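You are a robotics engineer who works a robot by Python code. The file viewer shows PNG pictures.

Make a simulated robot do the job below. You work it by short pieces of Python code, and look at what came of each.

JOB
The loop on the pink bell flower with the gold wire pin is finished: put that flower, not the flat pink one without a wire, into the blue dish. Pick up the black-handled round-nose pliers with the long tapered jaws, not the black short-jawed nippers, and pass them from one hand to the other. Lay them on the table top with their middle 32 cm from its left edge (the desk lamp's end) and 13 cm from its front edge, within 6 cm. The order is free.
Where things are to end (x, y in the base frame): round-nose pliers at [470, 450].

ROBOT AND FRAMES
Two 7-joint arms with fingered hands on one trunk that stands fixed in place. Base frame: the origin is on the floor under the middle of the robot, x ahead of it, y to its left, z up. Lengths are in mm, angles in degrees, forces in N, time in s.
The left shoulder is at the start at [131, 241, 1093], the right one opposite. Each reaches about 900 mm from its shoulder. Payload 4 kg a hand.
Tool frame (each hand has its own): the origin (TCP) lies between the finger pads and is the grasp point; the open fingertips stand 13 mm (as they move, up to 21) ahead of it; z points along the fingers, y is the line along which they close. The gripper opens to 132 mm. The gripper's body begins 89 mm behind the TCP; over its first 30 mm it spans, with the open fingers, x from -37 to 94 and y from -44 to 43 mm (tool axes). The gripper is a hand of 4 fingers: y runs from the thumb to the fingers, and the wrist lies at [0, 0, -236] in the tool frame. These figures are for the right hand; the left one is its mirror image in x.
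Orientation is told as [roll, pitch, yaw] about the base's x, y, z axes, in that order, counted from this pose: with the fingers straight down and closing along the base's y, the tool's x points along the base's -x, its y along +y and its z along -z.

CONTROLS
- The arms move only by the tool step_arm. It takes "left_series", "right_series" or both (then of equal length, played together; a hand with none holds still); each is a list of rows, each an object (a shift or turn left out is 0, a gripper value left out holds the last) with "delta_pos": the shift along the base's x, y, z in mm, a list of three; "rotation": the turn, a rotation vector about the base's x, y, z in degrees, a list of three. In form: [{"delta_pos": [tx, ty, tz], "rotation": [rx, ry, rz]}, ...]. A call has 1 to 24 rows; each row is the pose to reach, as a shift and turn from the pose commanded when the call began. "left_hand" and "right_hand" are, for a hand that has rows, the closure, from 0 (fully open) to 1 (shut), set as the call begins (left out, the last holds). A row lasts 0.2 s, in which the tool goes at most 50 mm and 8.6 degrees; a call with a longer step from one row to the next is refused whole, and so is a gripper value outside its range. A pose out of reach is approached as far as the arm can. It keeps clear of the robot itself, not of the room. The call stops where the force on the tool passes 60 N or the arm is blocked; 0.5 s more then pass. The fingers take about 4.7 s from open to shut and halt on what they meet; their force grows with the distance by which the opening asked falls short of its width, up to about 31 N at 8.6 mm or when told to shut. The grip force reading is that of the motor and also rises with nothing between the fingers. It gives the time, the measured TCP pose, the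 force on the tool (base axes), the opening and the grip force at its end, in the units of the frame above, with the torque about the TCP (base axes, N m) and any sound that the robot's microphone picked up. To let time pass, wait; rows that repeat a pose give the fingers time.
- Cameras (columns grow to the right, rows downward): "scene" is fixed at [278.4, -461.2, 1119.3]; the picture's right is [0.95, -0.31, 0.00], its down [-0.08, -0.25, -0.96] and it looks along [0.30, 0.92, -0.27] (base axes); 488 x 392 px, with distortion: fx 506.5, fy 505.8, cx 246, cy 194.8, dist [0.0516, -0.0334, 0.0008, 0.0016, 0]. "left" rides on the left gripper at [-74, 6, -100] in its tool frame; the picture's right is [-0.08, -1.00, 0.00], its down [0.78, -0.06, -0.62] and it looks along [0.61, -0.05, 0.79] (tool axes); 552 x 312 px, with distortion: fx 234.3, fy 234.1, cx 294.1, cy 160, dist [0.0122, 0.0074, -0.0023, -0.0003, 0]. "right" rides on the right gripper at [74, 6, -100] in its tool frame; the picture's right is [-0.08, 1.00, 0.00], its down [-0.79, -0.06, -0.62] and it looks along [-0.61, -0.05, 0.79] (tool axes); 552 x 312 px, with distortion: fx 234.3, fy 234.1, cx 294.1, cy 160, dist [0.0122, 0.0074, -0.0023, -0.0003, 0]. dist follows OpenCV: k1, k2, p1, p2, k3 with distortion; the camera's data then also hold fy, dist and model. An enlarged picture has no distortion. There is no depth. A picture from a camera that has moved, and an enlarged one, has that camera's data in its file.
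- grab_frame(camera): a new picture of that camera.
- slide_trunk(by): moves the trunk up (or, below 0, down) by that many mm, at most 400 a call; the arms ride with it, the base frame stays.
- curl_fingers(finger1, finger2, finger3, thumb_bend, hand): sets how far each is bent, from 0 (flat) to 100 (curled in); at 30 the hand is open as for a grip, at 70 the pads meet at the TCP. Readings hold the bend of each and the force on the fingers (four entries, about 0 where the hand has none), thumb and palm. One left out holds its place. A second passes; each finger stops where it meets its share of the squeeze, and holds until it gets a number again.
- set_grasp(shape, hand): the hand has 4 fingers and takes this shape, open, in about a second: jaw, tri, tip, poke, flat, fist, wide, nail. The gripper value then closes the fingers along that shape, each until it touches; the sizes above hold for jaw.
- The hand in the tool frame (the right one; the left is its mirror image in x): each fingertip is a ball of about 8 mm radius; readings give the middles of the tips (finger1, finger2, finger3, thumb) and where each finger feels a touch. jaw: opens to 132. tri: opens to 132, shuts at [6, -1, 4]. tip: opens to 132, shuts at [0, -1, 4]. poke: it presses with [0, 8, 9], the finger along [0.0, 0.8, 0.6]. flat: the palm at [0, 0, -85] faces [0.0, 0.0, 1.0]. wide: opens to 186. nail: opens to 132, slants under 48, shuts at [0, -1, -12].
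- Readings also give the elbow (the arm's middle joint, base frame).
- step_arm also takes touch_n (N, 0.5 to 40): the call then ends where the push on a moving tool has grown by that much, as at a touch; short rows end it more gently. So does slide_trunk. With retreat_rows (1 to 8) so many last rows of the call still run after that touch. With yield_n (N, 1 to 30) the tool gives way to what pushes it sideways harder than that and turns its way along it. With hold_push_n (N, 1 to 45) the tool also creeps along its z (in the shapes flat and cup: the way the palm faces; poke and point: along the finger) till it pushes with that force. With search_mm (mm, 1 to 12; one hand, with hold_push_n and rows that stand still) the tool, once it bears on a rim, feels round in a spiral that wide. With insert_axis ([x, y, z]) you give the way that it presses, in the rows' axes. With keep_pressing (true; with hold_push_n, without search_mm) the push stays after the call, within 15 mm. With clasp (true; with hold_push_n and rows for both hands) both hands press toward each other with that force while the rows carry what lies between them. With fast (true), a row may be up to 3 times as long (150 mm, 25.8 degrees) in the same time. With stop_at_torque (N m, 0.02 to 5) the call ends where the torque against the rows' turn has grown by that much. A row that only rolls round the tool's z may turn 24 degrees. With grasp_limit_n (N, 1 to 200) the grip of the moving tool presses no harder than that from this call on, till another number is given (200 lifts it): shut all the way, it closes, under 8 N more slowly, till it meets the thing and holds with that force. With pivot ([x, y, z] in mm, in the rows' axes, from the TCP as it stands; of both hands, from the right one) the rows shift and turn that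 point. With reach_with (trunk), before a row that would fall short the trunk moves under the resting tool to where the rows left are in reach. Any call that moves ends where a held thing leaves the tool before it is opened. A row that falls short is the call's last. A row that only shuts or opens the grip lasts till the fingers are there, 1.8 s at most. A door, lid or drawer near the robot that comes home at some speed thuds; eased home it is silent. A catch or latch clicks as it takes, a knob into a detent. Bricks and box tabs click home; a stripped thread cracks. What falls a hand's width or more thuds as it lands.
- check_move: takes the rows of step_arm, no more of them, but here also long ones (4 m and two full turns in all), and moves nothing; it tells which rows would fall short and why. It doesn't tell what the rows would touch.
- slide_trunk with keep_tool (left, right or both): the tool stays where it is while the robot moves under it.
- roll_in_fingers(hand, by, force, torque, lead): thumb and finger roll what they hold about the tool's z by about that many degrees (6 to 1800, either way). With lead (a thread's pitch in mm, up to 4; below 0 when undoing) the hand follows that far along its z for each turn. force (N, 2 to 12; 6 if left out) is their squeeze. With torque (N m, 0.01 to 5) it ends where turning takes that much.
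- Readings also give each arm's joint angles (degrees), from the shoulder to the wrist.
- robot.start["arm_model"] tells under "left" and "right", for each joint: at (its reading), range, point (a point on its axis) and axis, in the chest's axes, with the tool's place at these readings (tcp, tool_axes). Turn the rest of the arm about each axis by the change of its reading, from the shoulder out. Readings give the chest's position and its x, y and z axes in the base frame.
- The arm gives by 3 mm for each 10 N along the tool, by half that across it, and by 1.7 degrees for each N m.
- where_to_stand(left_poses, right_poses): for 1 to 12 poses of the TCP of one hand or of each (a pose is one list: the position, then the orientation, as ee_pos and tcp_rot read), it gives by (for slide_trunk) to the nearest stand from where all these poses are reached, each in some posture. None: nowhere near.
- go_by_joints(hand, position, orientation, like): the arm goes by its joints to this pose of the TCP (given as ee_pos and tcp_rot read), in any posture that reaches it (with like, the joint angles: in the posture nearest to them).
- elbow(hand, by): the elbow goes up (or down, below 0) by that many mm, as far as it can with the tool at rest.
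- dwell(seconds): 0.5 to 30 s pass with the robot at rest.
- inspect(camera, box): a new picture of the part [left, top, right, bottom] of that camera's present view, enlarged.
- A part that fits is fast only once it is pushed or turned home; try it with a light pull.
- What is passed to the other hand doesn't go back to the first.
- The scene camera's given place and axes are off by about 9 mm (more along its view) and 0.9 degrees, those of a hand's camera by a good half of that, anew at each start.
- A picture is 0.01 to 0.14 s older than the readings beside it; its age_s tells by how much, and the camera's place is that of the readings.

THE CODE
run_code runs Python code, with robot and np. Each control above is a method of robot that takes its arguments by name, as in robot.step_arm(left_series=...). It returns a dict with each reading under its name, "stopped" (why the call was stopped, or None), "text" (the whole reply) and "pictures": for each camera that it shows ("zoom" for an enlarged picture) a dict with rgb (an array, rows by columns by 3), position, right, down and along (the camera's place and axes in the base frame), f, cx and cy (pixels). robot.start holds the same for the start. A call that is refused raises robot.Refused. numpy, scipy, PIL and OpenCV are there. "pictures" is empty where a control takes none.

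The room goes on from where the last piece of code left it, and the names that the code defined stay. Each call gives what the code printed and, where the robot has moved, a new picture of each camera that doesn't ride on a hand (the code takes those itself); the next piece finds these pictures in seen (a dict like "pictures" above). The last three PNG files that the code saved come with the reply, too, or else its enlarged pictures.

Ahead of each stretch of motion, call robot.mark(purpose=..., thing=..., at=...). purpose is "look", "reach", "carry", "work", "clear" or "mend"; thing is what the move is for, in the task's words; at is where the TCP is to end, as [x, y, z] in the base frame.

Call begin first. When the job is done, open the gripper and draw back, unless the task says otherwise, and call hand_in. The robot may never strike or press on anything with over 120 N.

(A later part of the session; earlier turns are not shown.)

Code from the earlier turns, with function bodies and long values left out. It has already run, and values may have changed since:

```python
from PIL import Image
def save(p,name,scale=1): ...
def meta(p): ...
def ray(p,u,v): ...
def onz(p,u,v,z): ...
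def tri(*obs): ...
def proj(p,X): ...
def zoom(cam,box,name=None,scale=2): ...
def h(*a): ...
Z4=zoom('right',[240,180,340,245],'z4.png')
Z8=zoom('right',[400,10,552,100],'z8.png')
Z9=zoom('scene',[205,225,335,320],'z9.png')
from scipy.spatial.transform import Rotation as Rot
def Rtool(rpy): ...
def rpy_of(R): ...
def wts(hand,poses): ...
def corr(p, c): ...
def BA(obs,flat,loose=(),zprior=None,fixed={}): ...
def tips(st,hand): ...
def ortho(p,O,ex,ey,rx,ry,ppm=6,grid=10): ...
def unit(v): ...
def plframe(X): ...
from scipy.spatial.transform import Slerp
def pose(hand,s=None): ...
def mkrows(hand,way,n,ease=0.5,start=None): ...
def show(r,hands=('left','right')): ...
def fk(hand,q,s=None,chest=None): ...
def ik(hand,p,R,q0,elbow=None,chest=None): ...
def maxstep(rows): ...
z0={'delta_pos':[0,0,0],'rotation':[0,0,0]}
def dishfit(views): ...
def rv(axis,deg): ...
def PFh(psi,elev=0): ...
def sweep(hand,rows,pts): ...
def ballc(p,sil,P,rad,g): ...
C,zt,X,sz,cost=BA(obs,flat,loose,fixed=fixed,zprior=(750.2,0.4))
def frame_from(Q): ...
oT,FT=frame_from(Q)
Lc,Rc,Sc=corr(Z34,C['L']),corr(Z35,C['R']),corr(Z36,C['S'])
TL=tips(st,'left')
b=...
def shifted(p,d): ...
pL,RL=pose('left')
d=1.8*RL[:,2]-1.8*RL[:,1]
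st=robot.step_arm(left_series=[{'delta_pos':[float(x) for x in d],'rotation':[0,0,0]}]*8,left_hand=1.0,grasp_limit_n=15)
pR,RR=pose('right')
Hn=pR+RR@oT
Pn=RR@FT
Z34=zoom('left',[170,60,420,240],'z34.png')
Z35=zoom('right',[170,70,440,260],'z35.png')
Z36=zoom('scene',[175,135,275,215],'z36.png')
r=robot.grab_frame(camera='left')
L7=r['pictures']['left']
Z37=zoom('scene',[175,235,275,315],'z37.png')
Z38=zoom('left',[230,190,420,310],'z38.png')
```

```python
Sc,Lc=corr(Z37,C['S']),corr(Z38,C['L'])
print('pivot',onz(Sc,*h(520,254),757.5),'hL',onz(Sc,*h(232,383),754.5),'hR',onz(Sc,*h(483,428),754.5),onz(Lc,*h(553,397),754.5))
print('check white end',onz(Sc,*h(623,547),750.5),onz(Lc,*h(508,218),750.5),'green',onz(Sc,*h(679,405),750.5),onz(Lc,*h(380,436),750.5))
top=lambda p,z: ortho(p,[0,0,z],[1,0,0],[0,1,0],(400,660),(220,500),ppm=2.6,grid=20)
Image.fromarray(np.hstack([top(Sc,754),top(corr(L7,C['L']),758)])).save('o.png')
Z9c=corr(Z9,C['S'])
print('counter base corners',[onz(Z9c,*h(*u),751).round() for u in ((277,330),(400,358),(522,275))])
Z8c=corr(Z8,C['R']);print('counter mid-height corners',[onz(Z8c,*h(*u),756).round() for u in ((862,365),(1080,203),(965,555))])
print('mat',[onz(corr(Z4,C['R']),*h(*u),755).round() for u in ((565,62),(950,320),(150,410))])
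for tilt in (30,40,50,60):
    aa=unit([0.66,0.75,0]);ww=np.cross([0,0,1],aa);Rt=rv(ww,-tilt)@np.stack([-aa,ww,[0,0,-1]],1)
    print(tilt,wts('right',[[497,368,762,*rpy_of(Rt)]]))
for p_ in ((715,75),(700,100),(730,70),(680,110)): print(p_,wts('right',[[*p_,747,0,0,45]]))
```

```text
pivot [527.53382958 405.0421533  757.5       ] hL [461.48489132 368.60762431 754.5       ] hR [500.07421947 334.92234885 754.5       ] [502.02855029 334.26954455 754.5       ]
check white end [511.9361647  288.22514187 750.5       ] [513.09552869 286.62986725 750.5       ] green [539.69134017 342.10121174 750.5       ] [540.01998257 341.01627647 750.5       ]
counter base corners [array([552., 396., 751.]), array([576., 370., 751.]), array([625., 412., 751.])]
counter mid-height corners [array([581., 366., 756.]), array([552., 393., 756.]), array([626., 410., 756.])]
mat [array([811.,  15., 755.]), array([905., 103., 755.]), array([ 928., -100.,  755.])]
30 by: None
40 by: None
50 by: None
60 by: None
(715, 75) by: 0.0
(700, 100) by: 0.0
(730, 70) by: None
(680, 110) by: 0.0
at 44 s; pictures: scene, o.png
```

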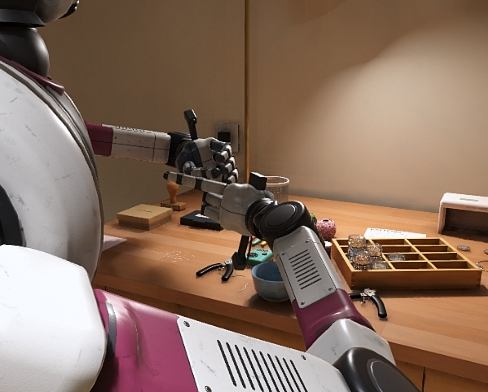

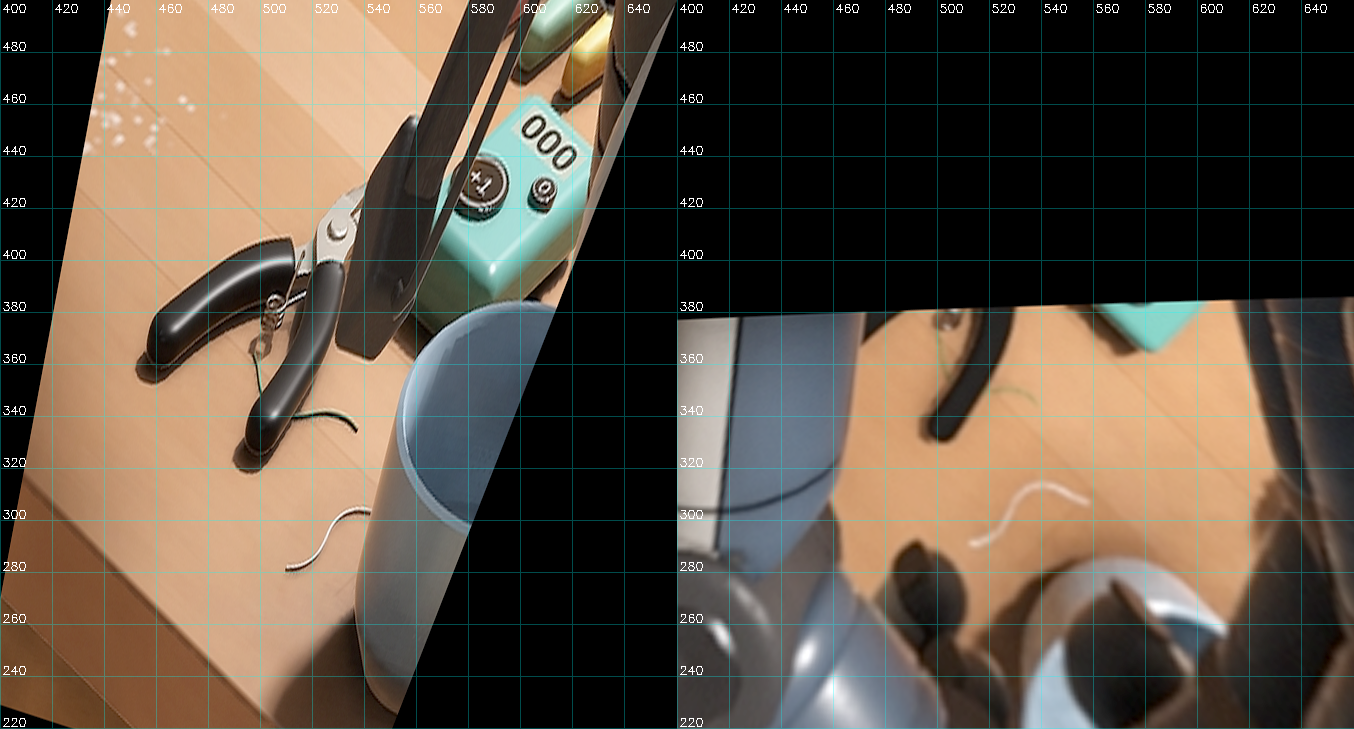

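```python
O2=np.array([527.6,404.6,754.3]);psi2=49.
def flatF(psi): aa=np.array([np.cos(np.radians(psi)),np.sin(np.radians(psi)),0]);return np.stack([aa,np.cross([0,0,1],aa),[0,0,1]],1)
F2=flatF(psi2);pinch=O2+2*F2[:,0]
pL,RL=pose('left');pR,RR=pose('right')
RLt=Rtool([0,0,-141]);slL=Slerp([0,1],Rot.from_matrix([RL,RLt]))
RRt=Rtool([0,0,-45]);slR=Slerp([0,1],Rot.from_matrix([RR,RRt]))
rowsL=mkrows('left',[(pL-40*RL[:,2],slL(0.04).as_matrix()),([520,420,900],slL(0.55).as_matrix()),([pinch[0],pinch[1],835],RLt)],24,ease=0.7)
rowsR=mkrows('right',[(pR-50*RR[:,2]+[-5,0,8],slR(0.02).as_matrix()),([545,120,915],slR(0.45).as_matrix()),([600,-80,865],RRt)],24,ease=0.35)
print(maxstep(rowsL),maxstep(rowsR));print(robot.check_move(left_series=rowsL,right_series=rowsR)['text'])
for x in sweep('right',rowsR,[st['right_fingertips'][2],[97,6,-100],[0,0,-236]])[1::2]: print(x.round(0).astype(int).tolist())
```

```text
(np.float64(16.6), np.float64(5.6)) (np.float64(27.7), np.float64(7.5))
every row is in reach
left fingertips at the last pose, as now bent (base frame): [[513.0, 388.0, 830.0], [531.0, 402.0, 830.0], [549.0, 417.0, 831.0], [522.0, 413.0, 832.0]]
right fingertips at the last pose, as now bent (base frame): [[591.0, -57.0, 859.0], [608.0, -72.0, 860.0], [689.0, -24.0, 877.0], [591.0, -89.0, 861.0]]
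[[426, 305, 953], [489, 213, 818], [530, 79, 909]]
[[437, 274, 964], [469, 165, 830], [505, 34, 927]]
[[454, 247, 974], [451, 124, 848], [482, -3, 952]]
[[477, 222, 981], [436, 92, 870], [463, -30, 982]]
[[506, 197, 983], [426, 67, 896], [452, -48, 1015]]
[[536, 167, 981], [423, 47, 923], [450, -60, 1049]]
[[568, 134, 971], [428, 31, 946], [458, -67, 1078]]
[[598, 98, 954], [441, 20, 962], [477, -71, 1098]]
[[625, 62, 932], [461, 12, 971], [505, -72, 1109]]
[[647, 26, 908], [486, 5, 973], [537, -74, 1112]]
[[665, -6, 885], [512, -1, 971], [570, -76, 1108]]
[[678, -34, 865], [536, -7, 965], [600, -80, 1101]]
at 44 s; pictures: scene
```

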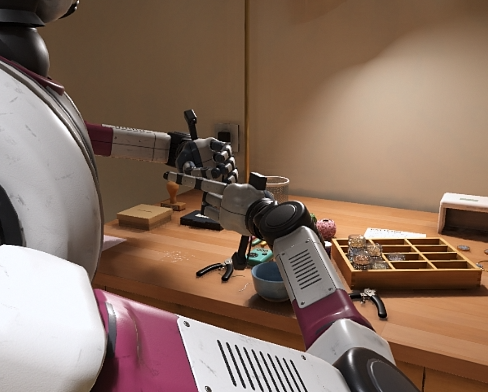

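```python
robot.mark(purpose='mend',thing='black-handled round-nose pliers',at=[float(round(pinch[0])),float(round(pinch[1])),748])
st=robot.step_arm(left_series=rowsL,right_series=rowsR);show(st)
st=robot.set_grasp(shape='nail',hand='left');print(st['left_fingertips'])
L8=robot.grab_frame(camera='left')['pictures']['left'];save(L8,'l.png',2)
Z39=zoom('left',[170,0,420,160],'z39.png')
Z40=zoom('scene',[185,232,285,312],'z40.png')
```

```text
stopped stopped in row 1 (left hand): the held thing left the tool; the commanded pose is now the measured one t 44.3 trunk [-49.0, 303.0]
  left ee_pos [502.8, 379.6, 940.8]
  left tcp_rot [87.6, -75.4, -172.9]
  left force [0.7, 0.6, -0.3]
  left wrist_torque [-0.01, -0.02, -0.02]
  left finger_gap 0.0
  left gripper_force 3.1
  left finger forces [0.1, 0.0, 0.0, 0.0, 0.1, 0.0]
  left fingertips [[-23.1, 2.8, 5.4], [-0.3, 5.8, 5.7], [22.6, 4.0, 4.5], [0.4, -7.9, 3.6]]
  left joint angles [151.1, 97.2, 49.2, 95.6, -4.5, -85.0, -24.4]
  left elbow [172.6, 585.5, 998.8]
  right ee_pos [503.7, 344.8, 906.6]
  right tcp_rot [96.9, -78.9, 1.1]
  right force [-0.2, 0.2, -0.2]
  right wrist_torque [-0.02, 0.04, -0.02]
  right finger_gap 0.0
  right gripper_force 2.8
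  right finger forces [0.1, 0.0, 0.1, 0.0, 0.1, 0.0]
  right fingertips [[23.0, -1.3, 3.0], [-0.2, 6.9, 5.8], [-23.4, 98.8, -9.6], [0.0, -5.5, 2.4]]
  right joint angles [88.8, -2.4, 103.5, 87.8, -66.0, -18.0, -133.8]
  right elbow [471.9, -196.9, 851.6]
  > left joints allow a turn about the tool's z of: [150.0, -200.0]
  > right joints allow a turn about the tool's z of: [360.0, -40.0]
  > stopped in row 1 (left hand): the held thing left the tool; the commanded pose is now the measured one
[[-22.9, 99.2, -10.3], [0.7, 71.8, 6.5], [23.2, 98.9, -8.7], [-0.2, -68.4, 7.1]]
at 45 s; pictures: scene, l.png, z39.png, z40.png
```

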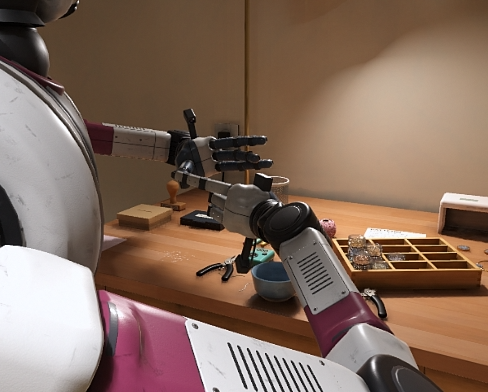

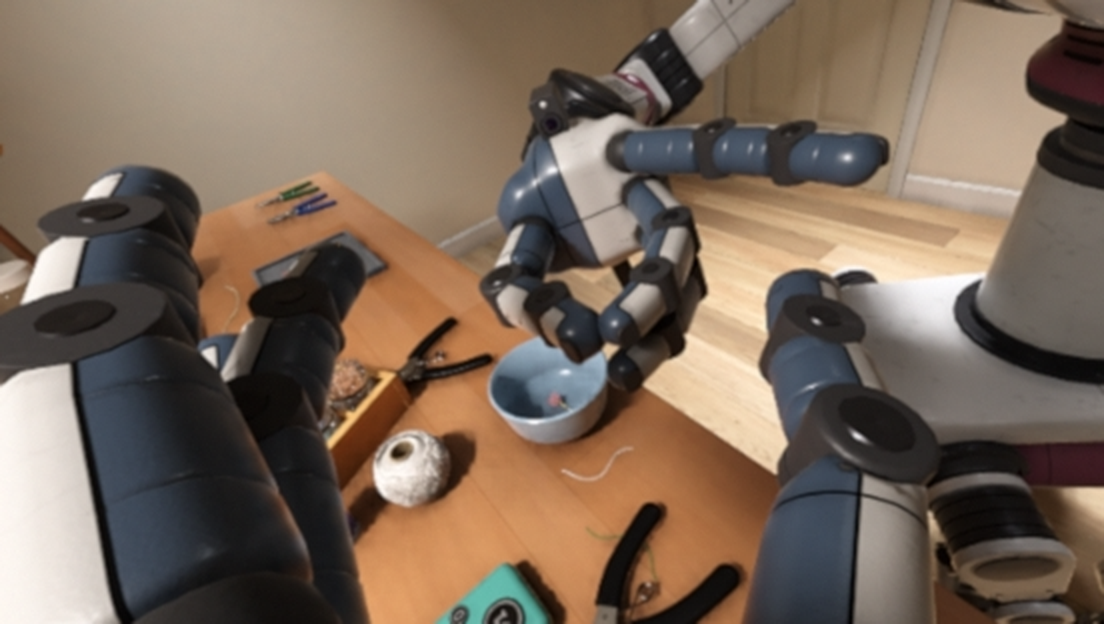

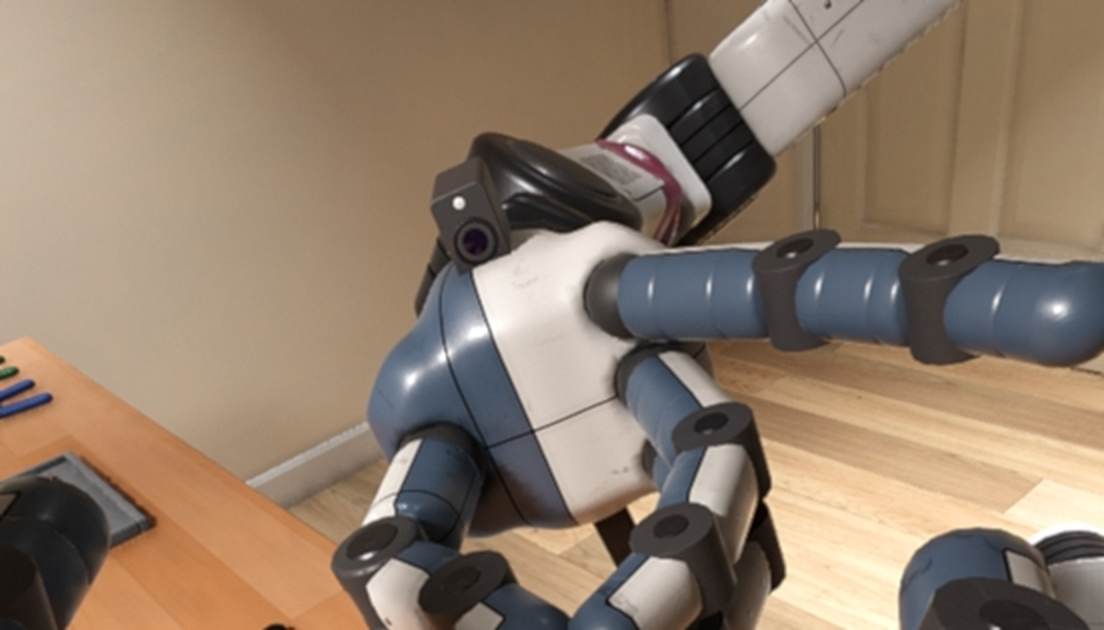

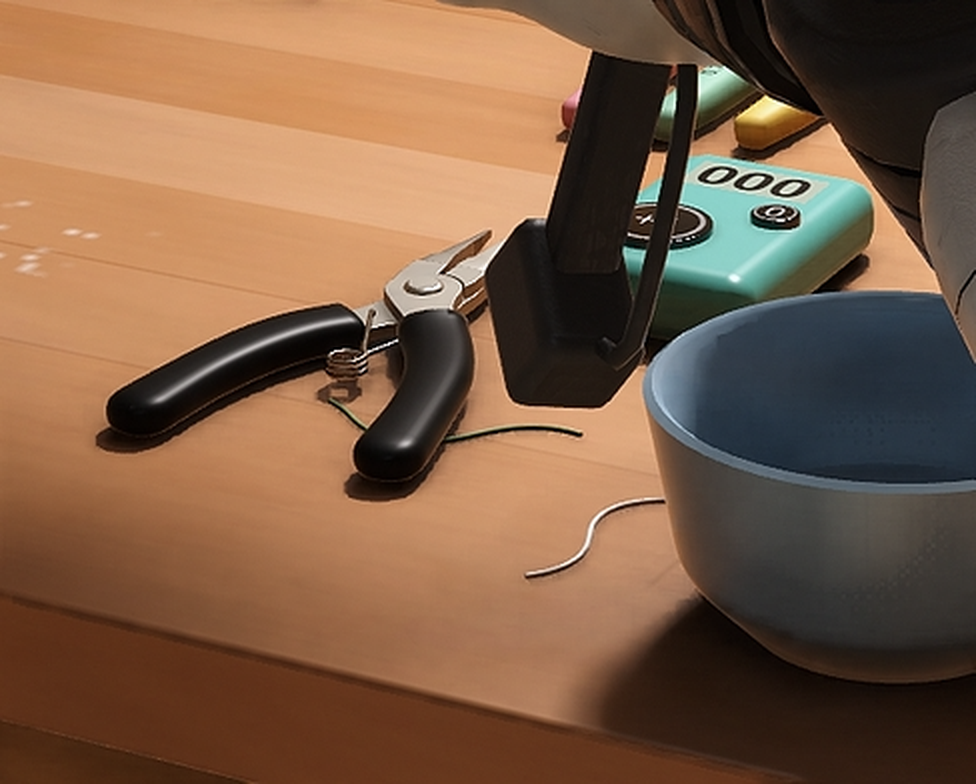

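```python
pL,RL=pose('left');pR,RR=pose('right')
slL=Slerp([0,1],Rot.from_matrix([RL,RLt]));slR=Slerp([0,1],Rot.from_matrix([RR,RRt]))
rowsL=mkrows('left',[([508,400,925],slL(0.25).as_matrix()),([524,408,865],slL(0.75).as_matrix()),([pinch[0],pinch[1],800],RLt)],24,ease=0.8)
rowsR=mkrows('right',[(pR-35*RR[:,2]+[-5,0,8],slR(0.02).as_matrix()),([545,120,915],slR(0.45).as_matrix()),([600,-80,865],RRt)],24,ease=0.35)
print(maxstep(rowsL),maxstep(rowsR));c=robot.check_move(left_series=rowsL,right_series=rowsR)['text'];print(c)
if c.startswith('every'):
    st=robot.step_arm(left_series=rowsL,right_series=rowsR,left_hand=0.79);show(st)
L8=robot.grab_frame(camera='left')['pictures']['left'];save(L8,'l.png',2)
Z39=zoom('left',[170,20,420,180],'z39.png')
Z40=zoom('scene',[185,212,325,322],'z40.png')
```

```text
(np.float64(11.1), np.float64(5.6)) (np.float64(26.7), np.float64(7.3))
every row is in reach
left fingertips at the last pose, as now bent (base frame): [[573.0, 316.0, 811.0], [573.0, 352.0, 794.0], [608.0, 345.0, 810.0], [485.0, 460.0, 794.0]]
right fingertips at the last pose, as now bent (base frame): [[585.0, -62.0, 861.0], [605.0, -75.0, 859.0], [680.0, -31.0, 869.0], [595.0, -85.0, 862.0]]
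stopped None t 50.6 trunk [-49.0, 303.0]
  left ee_pos [529.2, 405.3, 800.1]
  left tcp_rot [0.3, -0.1, -141.1]
  left force [1.0, 0.5, -0.5]
  left wrist_torque [0.03, -0.01, 0.05]
  left finger_gap 27.5
  left gripper_force 0.1
  left finger forces [0.0, 0.0, 0.1, 0.1, 0.1, 0.0]
  left fingertips [[-22.5, 102.6, -11.9], [-0.5, 21.4, -11.4], [23.1, 102.0, -12.2], [0.1, -24.0, -13.5]]
  left joint angles [146.3, 80.6, 63.2, 119.1, -86.7, -86.8, -13.7]
  left elbow [260.2, 575.8, 1049.7]
  right ee_pos [598.8, -80.1, 866.3]
  right tcp_rot [-0.1, 0.2, -45.0]
  right force [0.7, 0.2, -0.6]
  right wrist_torque [0.0, 0.03, 0.02]
  right finger_gap 0.0
  right gripper_force 2.9
  right finger forces [0.1, 0.1, 0.0, 0.1, 0.1, 0.0]
  right fingertips [[23.1, 3.0, 4.0], [-0.1, 6.7, 5.4], [-23.1, 91.2, -2.6], [-0.5, -7.2, 3.2]]
  right joint angles [150.4, 24.3, 64.9, 103.1, 115.3, 74.0, -156.1]
  right elbow [465.5, -354.0, 1178.4]
  > left joints allow a turn about the tool's z of: [150.0, -180.0]
  > right joints allow a turn about the tool's z of: [340.0, -20.0]
at 51 s; pictures: scene, l.png, z39.png, z40.png
```

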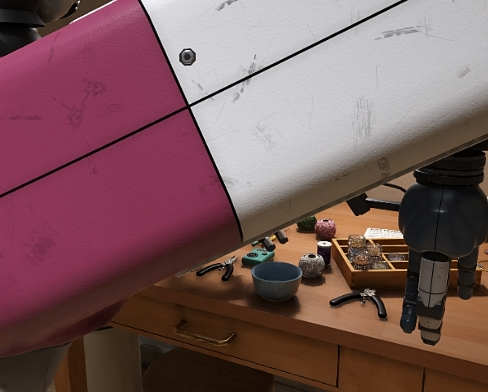

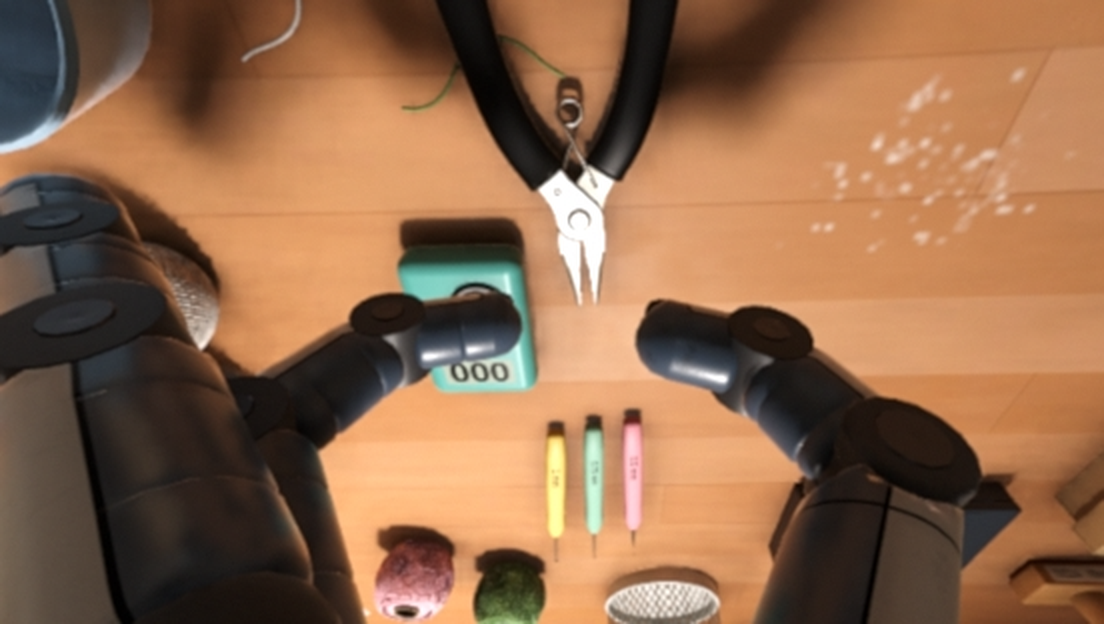

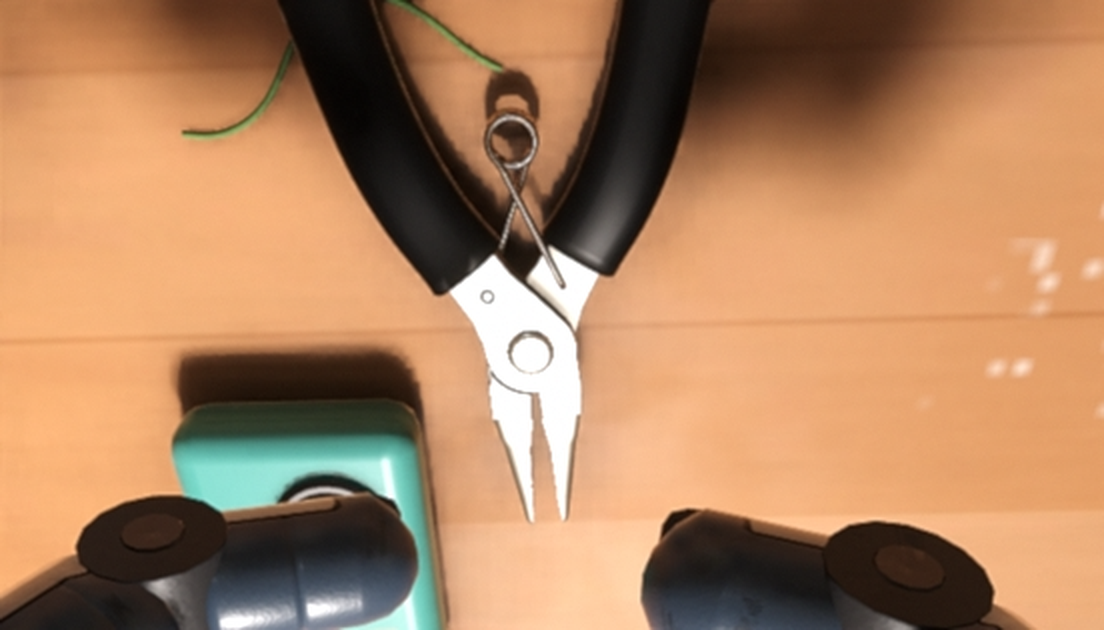

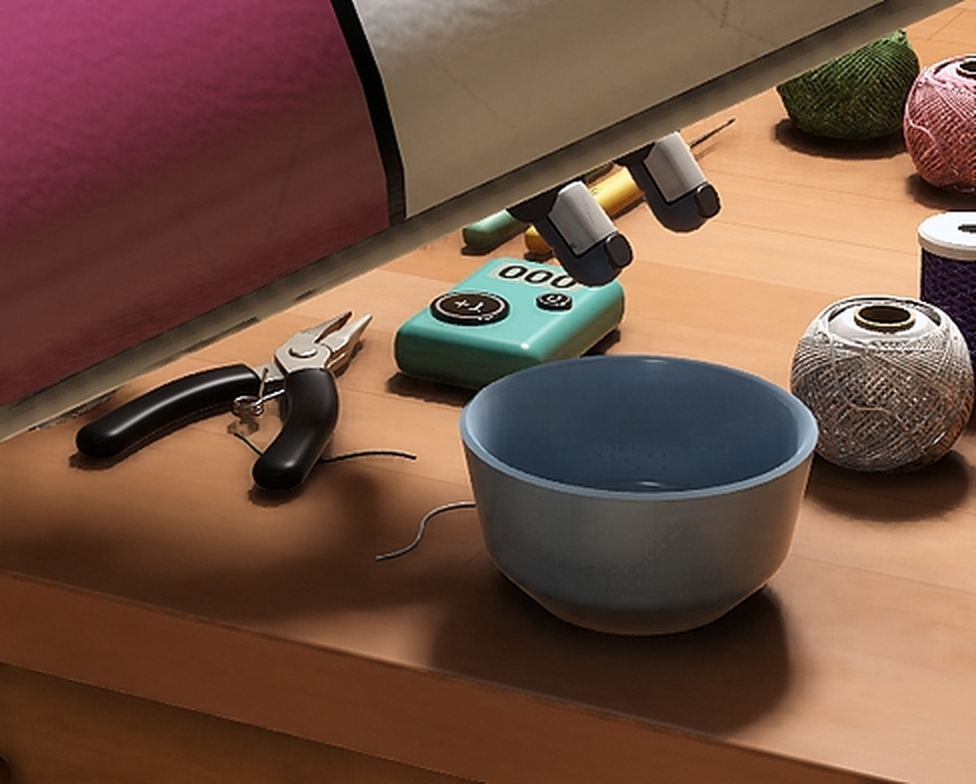

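```python
pL,RL=pose('left');Lc=corr(Z39,C['L'])
pv=onz(Lc,*h(530,354),757.3);print(pv,tri((Lc,*h(530,354)),(corr(Z40,C['S']),*h(304,349))))
tp=(onz(Lc,*h(532,519),754.3)+onz(Lc,*h(562,517),754.3))/2;print(tp,np.degrees(np.arctan2(*(tp-pv)[1::-1])))
O2=np.array([pv[0],pv[1],754.3])
im=ortho(Lc,[pv[0],pv[1],755],RLt[:,0],-RLt[:,1],(-45,45),(-70,30),ppm=8)
Image.fromarray(im).save('o.png')
for u in ((200,405),(400,400),(425,430)):
    print([(RLt.T@(onz(Lc,*h(*u),z)-O2)).round(1) for z in (751,754)])
print('top edge',[(RLt.T@(onz(Lc,*h(*u),764)-O2)).round(1) for u in ((200,452),(385,450))])
```

```text
[527.86954531 402.32085229 757.3       ] (array([527.2, 401.8, 758.9]), [0.1, 0.1])
[552.44431231 429.23470757 754.3       ] 47.60111451827673
[array([18. , 59.8,  3.3]), array([16.3, 58.6,  0.3])]
[array([14.1, 23.1,  3.3]), array([12.4, 22.6,  0.3])]
[array([20. , 18.6,  3.3]), array([18.2, 18.2,  0.3])]
top edge [array([19.7, 56.1, -9.7]), array([16.8, 23.9, -9.7])]
at 51 s; pictures: o.png
```

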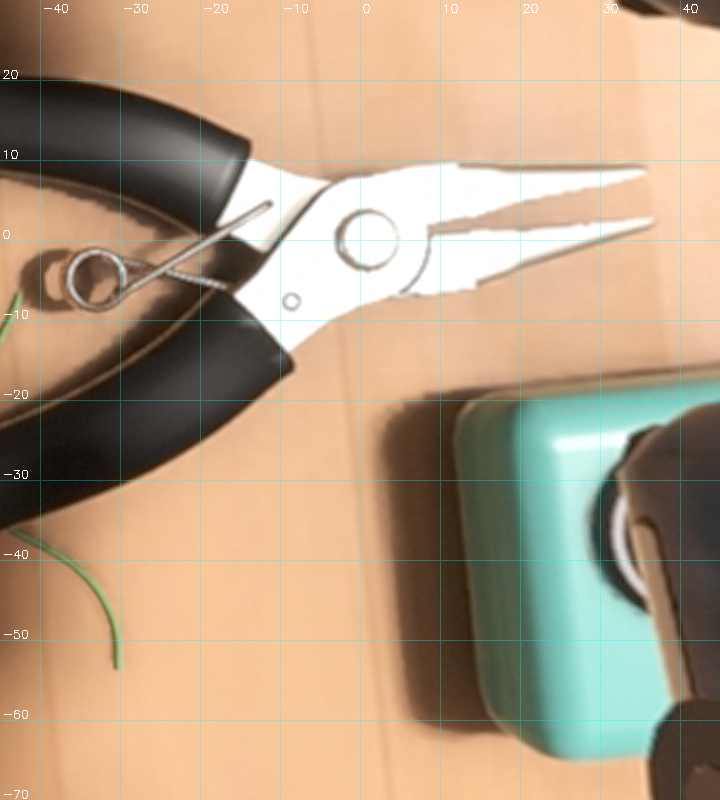

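```python
RLg=Rtool([0,0,-139]);g=np.array([527.6,402.1,0])+1.3*RLg[:,0]
rows=mkrows('left',[([g[0],g[1],778],RLg),([g[0],g[1],749.5],RLg)],7,ease=0.4)
st=robot.step_arm(left_series=rows,touch_n=3);show(st,['left'])
if st['stopped'] is None:
    e=g[:2]-np.array(st['left_ee_pos'][:2])
    st=robot.step_arm(left_series=[{'delta_pos':[float(e[0]*.6),float(e[1]*.6),-0.5]}]*4,hold_push_n=3);show(st,['left'])
Z41=zoom('left',[170,60,440,220],'z41.png')
Z42=zoom('scene',[185,222,325,322],'z42.png')
```

```text
stopped None t 53.0 trunk [-49.0, 303.0]
  left ee_pos [527.5, 405.2, 747.6]
  left tcp_rot [0.0, 0.1, -139.0]
  left force [0.2, 0.6, 0.0]
  left wrist_torque [0.02, 0.01, 0.03]
  left finger_gap 27.5
  left gripper_force 0.0
  left finger forces [0.0, 0.0, 0.0, 0.0, 0.0, 0.0]
  left fingertips [[-22.5, 102.6, -11.9], [-0.5, 21.4, -11.4], [23.1, 102.0, -12.2], [0.1, -24.0, -13.5]]
  left joint angles [141.6, 79.8, 58.9, 119.0, -91.7, -79.5, -10.6]
  left elbow [267.4, 572.9, 1044.5]
  > left joints allow a turn about the tool's z of: [160.0, -180.0]
stopped None t 54.0 trunk [-49.0, 303.0]
  left ee_pos [528.7, 404.4, 747.9]
  left tcp_rot [0.1, 0.1, -139.0]
  left force [1.2, 0.4, 5.3]
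  left wrist_torque [-0.01, 0.0, 0.03]
  left finger_gap 28.1
  left gripper_force 0.1
  left finger forces [0.0, 2.0, 0.0, 0.0, 2.8, 0.0]
  left fingertips [[-22.5, 102.6, -11.9], [0.2, 20.2, -10.3], [23.1, 102.0, -12.2], [0.1, -24.0, -13.5]]
  left joint angles [141.4, 79.5, 58.7, 119.0, -91.8, -79.0, -10.4]
  left elbow [266.5, 573.1, 1042.2]
  > left_mean force: [0.44, 0.31, 2.0]
  > left_touch: [-, [-1.3, 17.8, -3.2], -, [-0.6, -24.2, -3.6]]
  > right_mean force: [-0.33, 0.13, -0.39]
  > left joints allow a turn about the tool's z of: [160.0, -180.0]
at 54 s; pictures: scene, z41.png, z42.png
```

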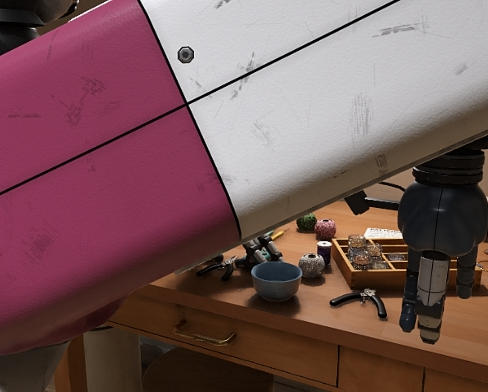

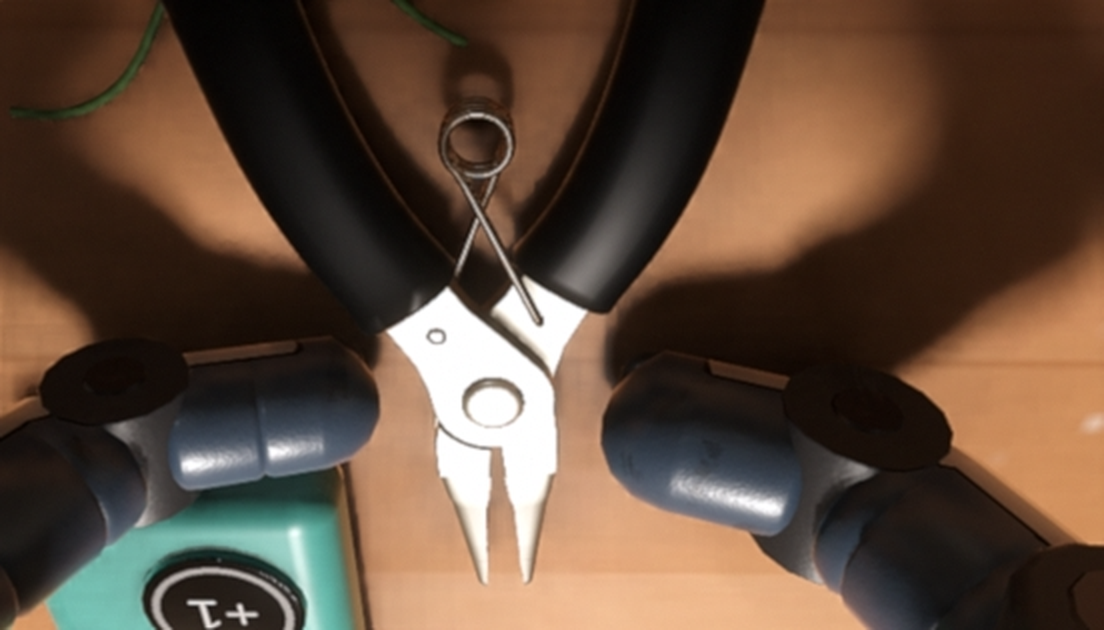

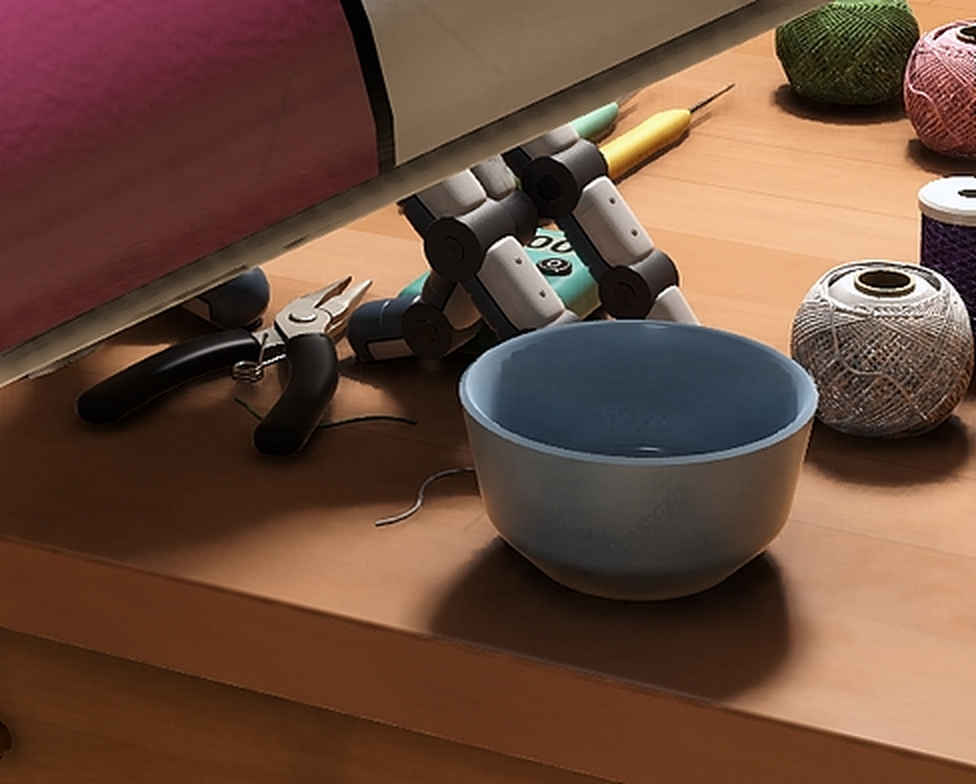

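```python
st=robot.step_arm(left_series=[z0]*6,left_hand=1.0,grasp_limit_n=7,hold_push_n=4);show(st,['left'])
Z41=zoom('left',[170,60,440,220],'z41.png')
Z42=zoom('scene',[185,232,285,312],'z42.png')
```

```text
stopped None t 56.4 trunk [-49.0, 303.0]
  left ee_pos [530.5, 403.2, 747.4]
  left tcp_rot [1.0, 0.2, -139.1]
  left force [2.9, -1.2, 5.2]
  left wrist_torque [-0.42, -0.35, -0.01]
  left finger_gap 10.0
  left gripper_force 5.2
  left finger forces [3.5, 6.2, 2.0, 0.0, 3.6, 0.0]
  left fingertips [[-22.6, 95.8, -6.0], [0.1, 12.0, -11.6], [23.0, 95.6, -6.6], [-0.7, -15.6, -13.2]]
  left joint angles [141.5, 80.1, 58.9, 119.2, -91.7, -78.3, -10.9]
  left elbow [261.7, 573.0, 1042.6]
  > left_mean force: [1.16, -1.05, 4.62]
  > left_touch: [[-22.6, 95.5, 0.8], [0.6, 7.2, -6.0], [22.1, 95.8, 0.4], [0.4, -9.1, -9.9]]
  > right_mean force: [0.14, -0.11, -0.01]
  > left joints allow a turn about the tool's z of: [160.0, -180.0]
at 56 s; pictures: scene, z41.png, z42.png
```

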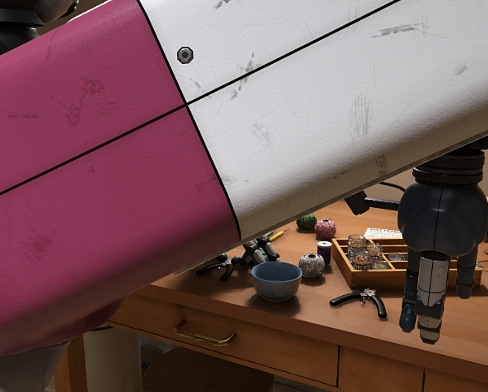

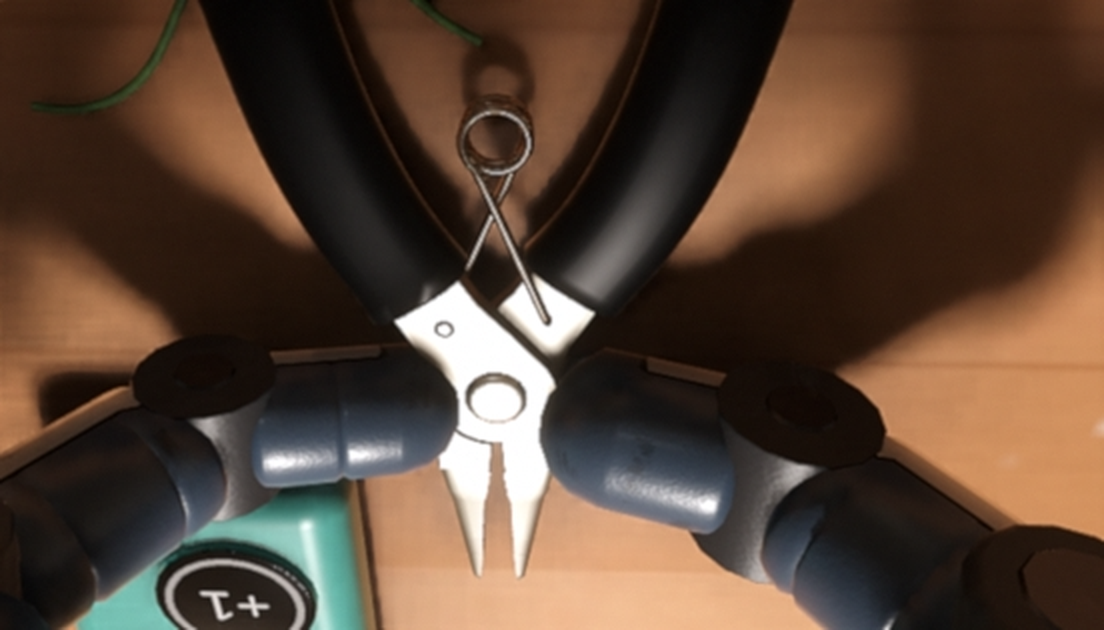

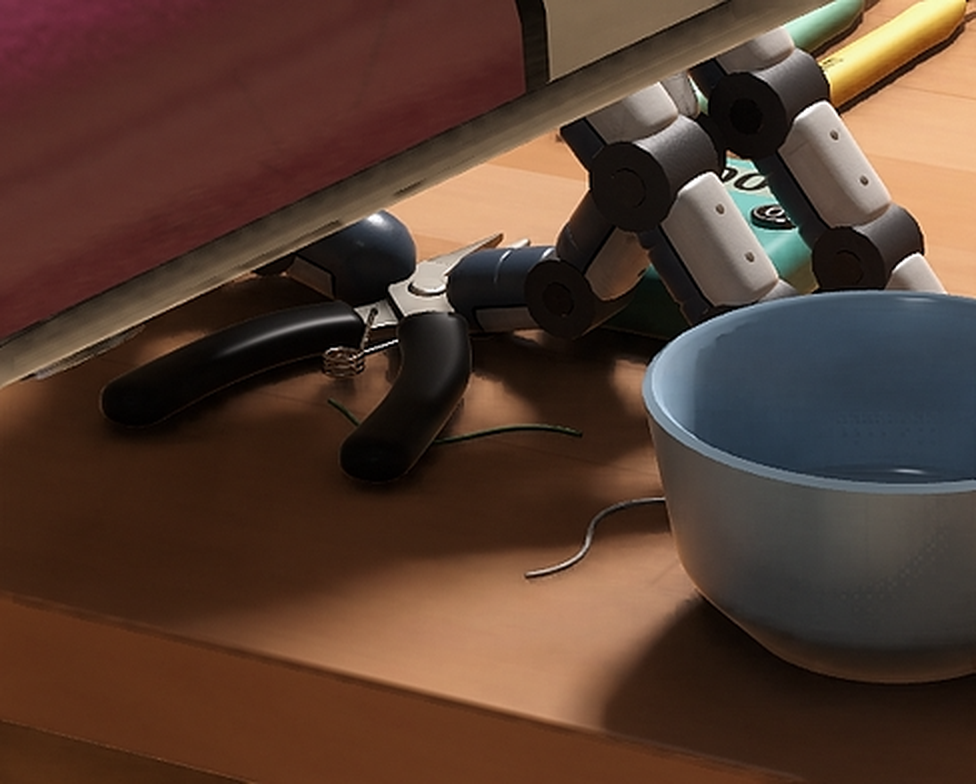

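```python
robot.mark(purpose='mend',thing='black-handled round-nose pliers',at=[708,92,750])
st=robot.step_arm(left_series=[{'delta_pos':[0,0,z],'rotation':[0,0,0]} for z in (3.,8.,15.,23.)]);show(st,['left'])
Z41=zoom('left',[170,40,440,220],'z41.png')
Z42=zoom('scene',[185,222,285,302],'z42.png')
```

```text
stopped None t 57.6 trunk [-49.0, 303.0]
  left ee_pos [527.3, 403.7, 769.9]
  left tcp_rot [0.1, 0.3, -139.1]
  left force [0.1, 0.3, -0.4]
  left wrist_torque [0.06, -0.02, 0.0]
  left finger_gap 10.0
  left gripper_force 5.1
  left finger forces [0.0, 8.6, 0.0, 0.1, 3.6, 0.0]
  left fingertips [[-23.5, 86.9, -0.6], [0.1, 12.0, -11.6], [22.6, 89.9, -2.2], [-0.7, -15.6, -13.2]]
  left joint angles [144.1, 80.1, 60.1, 119.6, -89.8, -82.4, -10.6]
  left elbow [263.5, 572.4, 1045.2]
  > left_touch: [-, [-1.5, 6.4, -5.7], -, [1.3, -7.6, -11.4]]
  > left joints allow a turn about the tool's z of: [160.0, -180.0]
at 58 s; pictures: scene, z41.png, z42.png
```

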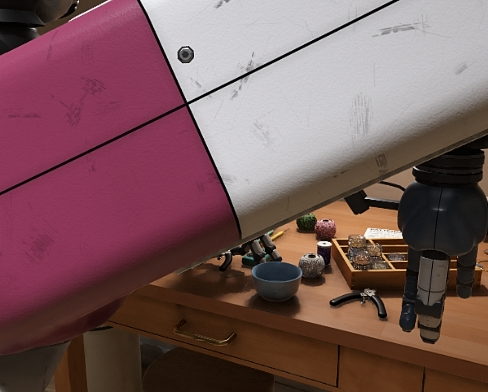

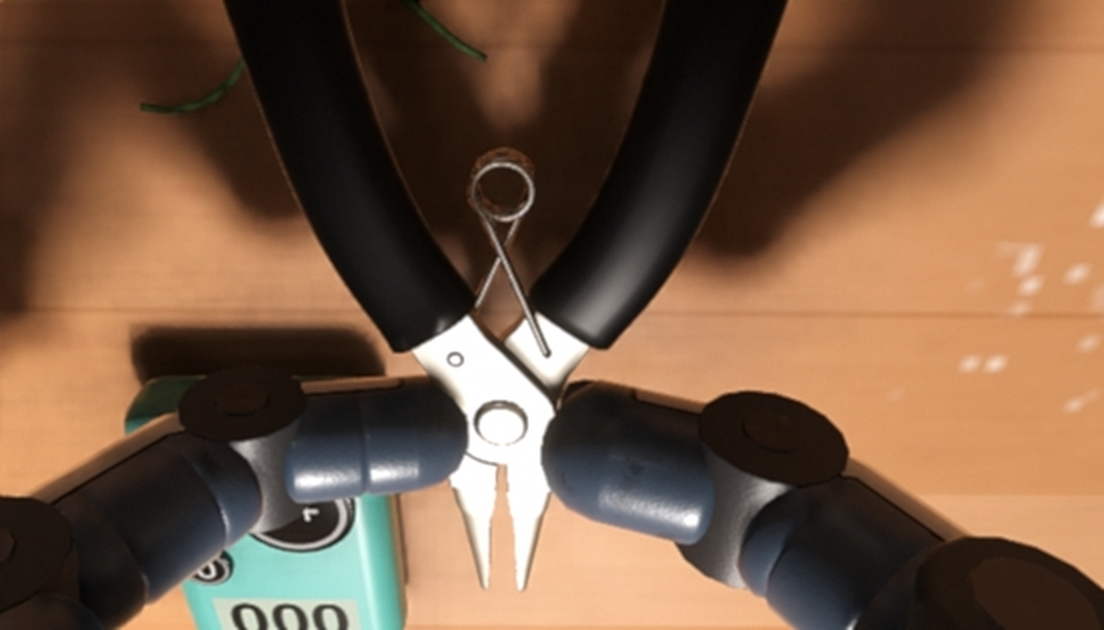

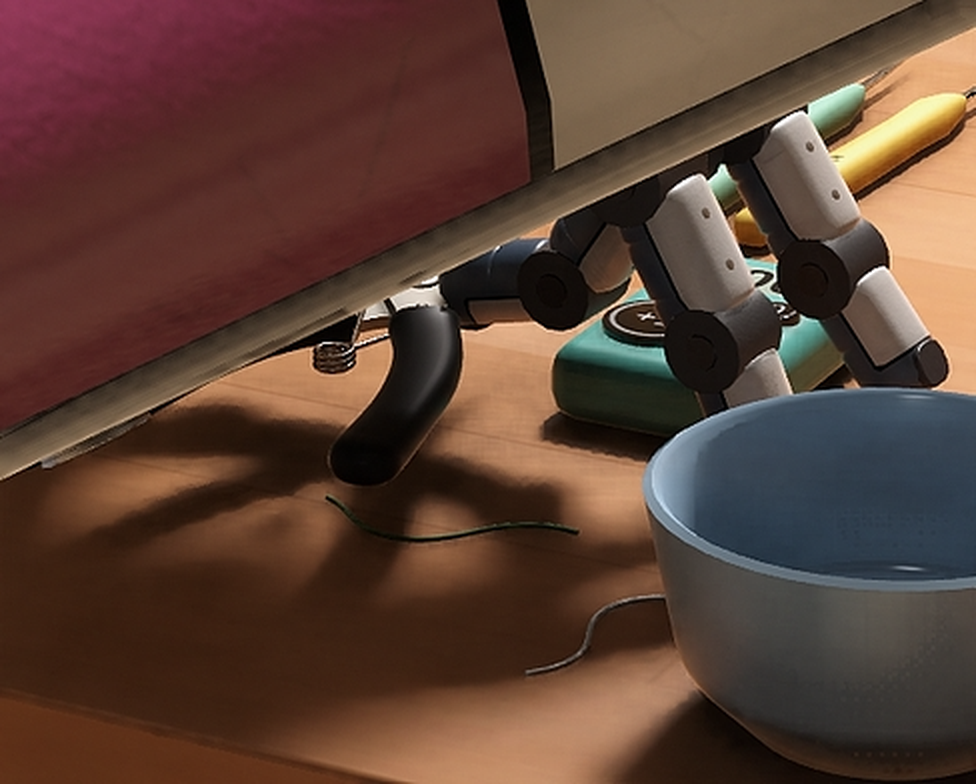

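```python
pL,RL=pose('left');Lc=corr(Z41,C['L'])
pv=onz(Lc,*h(501,424),pL[2]+10.5);tp=(onz(Lc,*h(485,585),pL[2]+8)+onz(Lc,*h(521,587),pL[2]+8))/2
off=RL.T@(pv-pL);dpsi=np.degrees(np.arctan2(*(tp-pv)[1::-1]))-st['left_tcp_rot'][2];print(off,dpsi)
def absrows(hand,way): 
    p0,R_=pose(hand)
    return [{'delta_pos':list(map(float,np.array(p)-p0)),'rotation':list(map(float,Rot.from_matrix((R if np.ndim(R)==2 else Rtool(R))@R_.T).as_rotvec(degrees=True)))} for p,R in way]
for psi in (135,128,120):
    print(psi,robot.check_move(right_series=mkrows('right',[([708,92,800],[0,0,psi-180]),([708,92,746],[0,0,psi-180])],12))['text'].split('\n')[0],
      ik('right',np.array([708,92,747.]),Rtool([0,0,psi-180]),np.array(st['right_joint angles']),np.array([500,-140,1050])))
D=np.array([706,96.]);psi3=138
yaw3=psi3-dpsi;R3=Rtool([0,0,yaw3]);R3=R3@rv([1,0,0],-4);print(yaw3,R3[:,1])
sl=Slerp([0,1],Rot.from_matrix([RL,R3]))
rowsL=mkrows('left',[([535,395,832],sl(0.02).as_matrix()),([615,245,853],sl(0.5).as_matrix()),([695,115,828],sl(0.97).as_matrix()),([D[0],D[1],772],R3)],22,ease=0.8)
print(maxstep(rowsL),robot.check_move(left_series=rowsL)['text'])
for x in sweep('left',rowsL,[[-23,88,7],[23,88,7],[-70,35,0],[-70,-20,0],[36,-5,-5]])[1::2]: print(x.round(0).astype(int).tolist())
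```

```text
[ -2.79353997   1.88289821 -10.51150074] 184.23667440298294
135 every row is in reach (array([ 127.3,  -11.5,   63.9,   48.4,  114.2,   74.8, -170. ]), 0.0, array([ 508., -145., 1054.]))
128 every row is in reach (array([ 127.3,  -11.5,   63.9,   48.4,  114.2,   74.8, -163. ]), 0.0, array([ 508., -145., 1054.]))
120 every row is in reach (array([ 127.3,  -11.5,   63.9,   48.4,  114.2,   74.8, -155. ]), 0.0, array([ 508., -145., 1054.]))
-46.23667440298294 [0.72044386 0.68999614 0.06975647]
(np.float64(30.9), np.float64(7.0)) every row is in reach
left fingertips at the last pose, as now bent (base frame): [[785.0, 140.0, 778.0], [715.0, 104.0, 783.0], [755.0, 175.0, 779.0], [695.0, 85.0, 783.0]]
[[571, 321, 792], [605, 351, 792], [500, 329, 799], [464, 370, 799], [553, 429, 804]]
[[580, 314, 826], [613, 346, 826], [509, 321, 832], [471, 360, 832], [558, 422, 838]]
[[607, 301, 835], [634, 338, 836], [536, 294, 841], [492, 326, 841], [567, 403, 847]]
[[644, 270, 843], [662, 312, 844], [576, 249, 848], [526, 271, 847], [582, 362, 854]]
[[683, 234, 848], [691, 279, 849], [622, 197, 852], [568, 207, 851], [602, 308, 858]]
[[716, 208, 849], [713, 254, 850], [666, 157, 853], [611, 154, 851], [619, 261, 858]]
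[[745, 185, 846], [731, 229, 846], [708, 125, 849], [655, 108, 846], [638, 214, 854]]
[[765, 167, 838], [743, 207, 839], [742, 100, 842], [694, 73, 838], [655, 173, 845]]
[[776, 157, 828], [747, 192, 829], [765, 86, 832], [723, 51, 828], [666, 142, 834]]
[[783, 146, 798], [751, 180, 798], [775, 75, 802], [735, 38, 798], [674, 126, 804]]
[[786, 140, 771], [754, 174, 771], [780, 70, 774], [740, 32, 771], [677, 118, 777]]
at 58 s; pictures: scene
```

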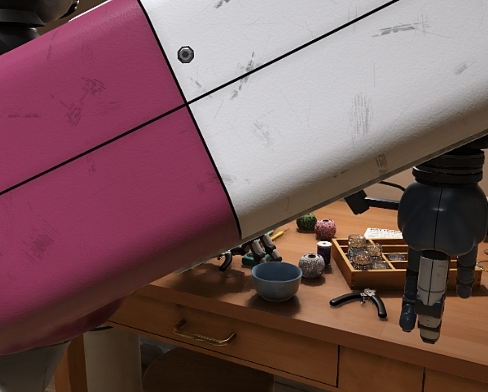

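```python
print(robot.check_move(right_series=mkrows('right',[([714,90,800],[0,0,-52]),([714,90,745],[0,0,-52])],12))['text'].split('\n')[0])
D=np.array([710,88.]);psi3=132
yaw3=psi3-dpsi;R3=Rtool([0,0,yaw3])@rv([1,0,0],-4)
sl=Slerp([0,1],Rot.from_matrix([RL,R3]))
rowsL=mkrows('left',[([534,396,832],sl(0.02).as_matrix()),([615,245,853],sl(0.5).as_matrix()),([698,108,828],sl(0.97).as_matrix()),([D[0],D[1],770],R3)],23,ease=0.9)
c=robot.check_move(left_series=rowsL)['text'];print(maxstep(rowsL),c)
if c.startswith('every'):
    robot.mark(purpose='mend',thing='black-handled round-nose pliers',at=[710,88,749])
    st=robot.step_arm(left_series=rowsL);show(st,['left'])
L9=robot.grab_frame(camera='left')['pictures']['left'];save(L9,'l.png',2)
R9=robot.grab_frame(camera='right')['pictures']['right'];save(R9,'r.png',2)
Z43=zoom('scene',[320,235,488,370],'z43.png')
```

```text
every row is in reach
(np.float64(32.0), np.float64(6.6)) every row is in reach
left fingertips at the last pose, as now bent (base frame): [[793.0, 124.0, 776.0], [720.0, 95.0, 781.0], [767.0, 162.0, 777.0], [697.0, 78.0, 781.0]]
stopped None t 62.7 trunk [-49.0, 303.0]
  left ee_pos [712.0, 88.2, 768.2]
  left tcp_rot [3.7, -0.1, -52.4]
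  left force [-0.3, 0.2, -1.1]
  left wrist_torque [0.02, 0.01, 0.01]
  left finger_gap 9.5
  left gripper_force 5.3
  left finger forces [0.0, 7.6, 0.0, 0.0, 3.5, 0.0]
  left fingertips [[-23.5, 86.9, -0.6], [0.1, 12.0, -11.6], [22.6, 89.9, -2.2], [0.5, -15.4, -12.1]]
  left joint angles [134.6, 17.1, 63.6, 80.0, -75.7, -71.6, 95.5]
  left elbow [508.0, 318.5, 1095.1]
  > left_touch: [-, [-1.6, 5.6, -4.7], -, [2.0, -8.1, -10.9]]
  > left joints allow a turn about the tool's z of: [270.0, -80.0]
at 63 s; pictures: scene, l.png, r.png, z43.png
```

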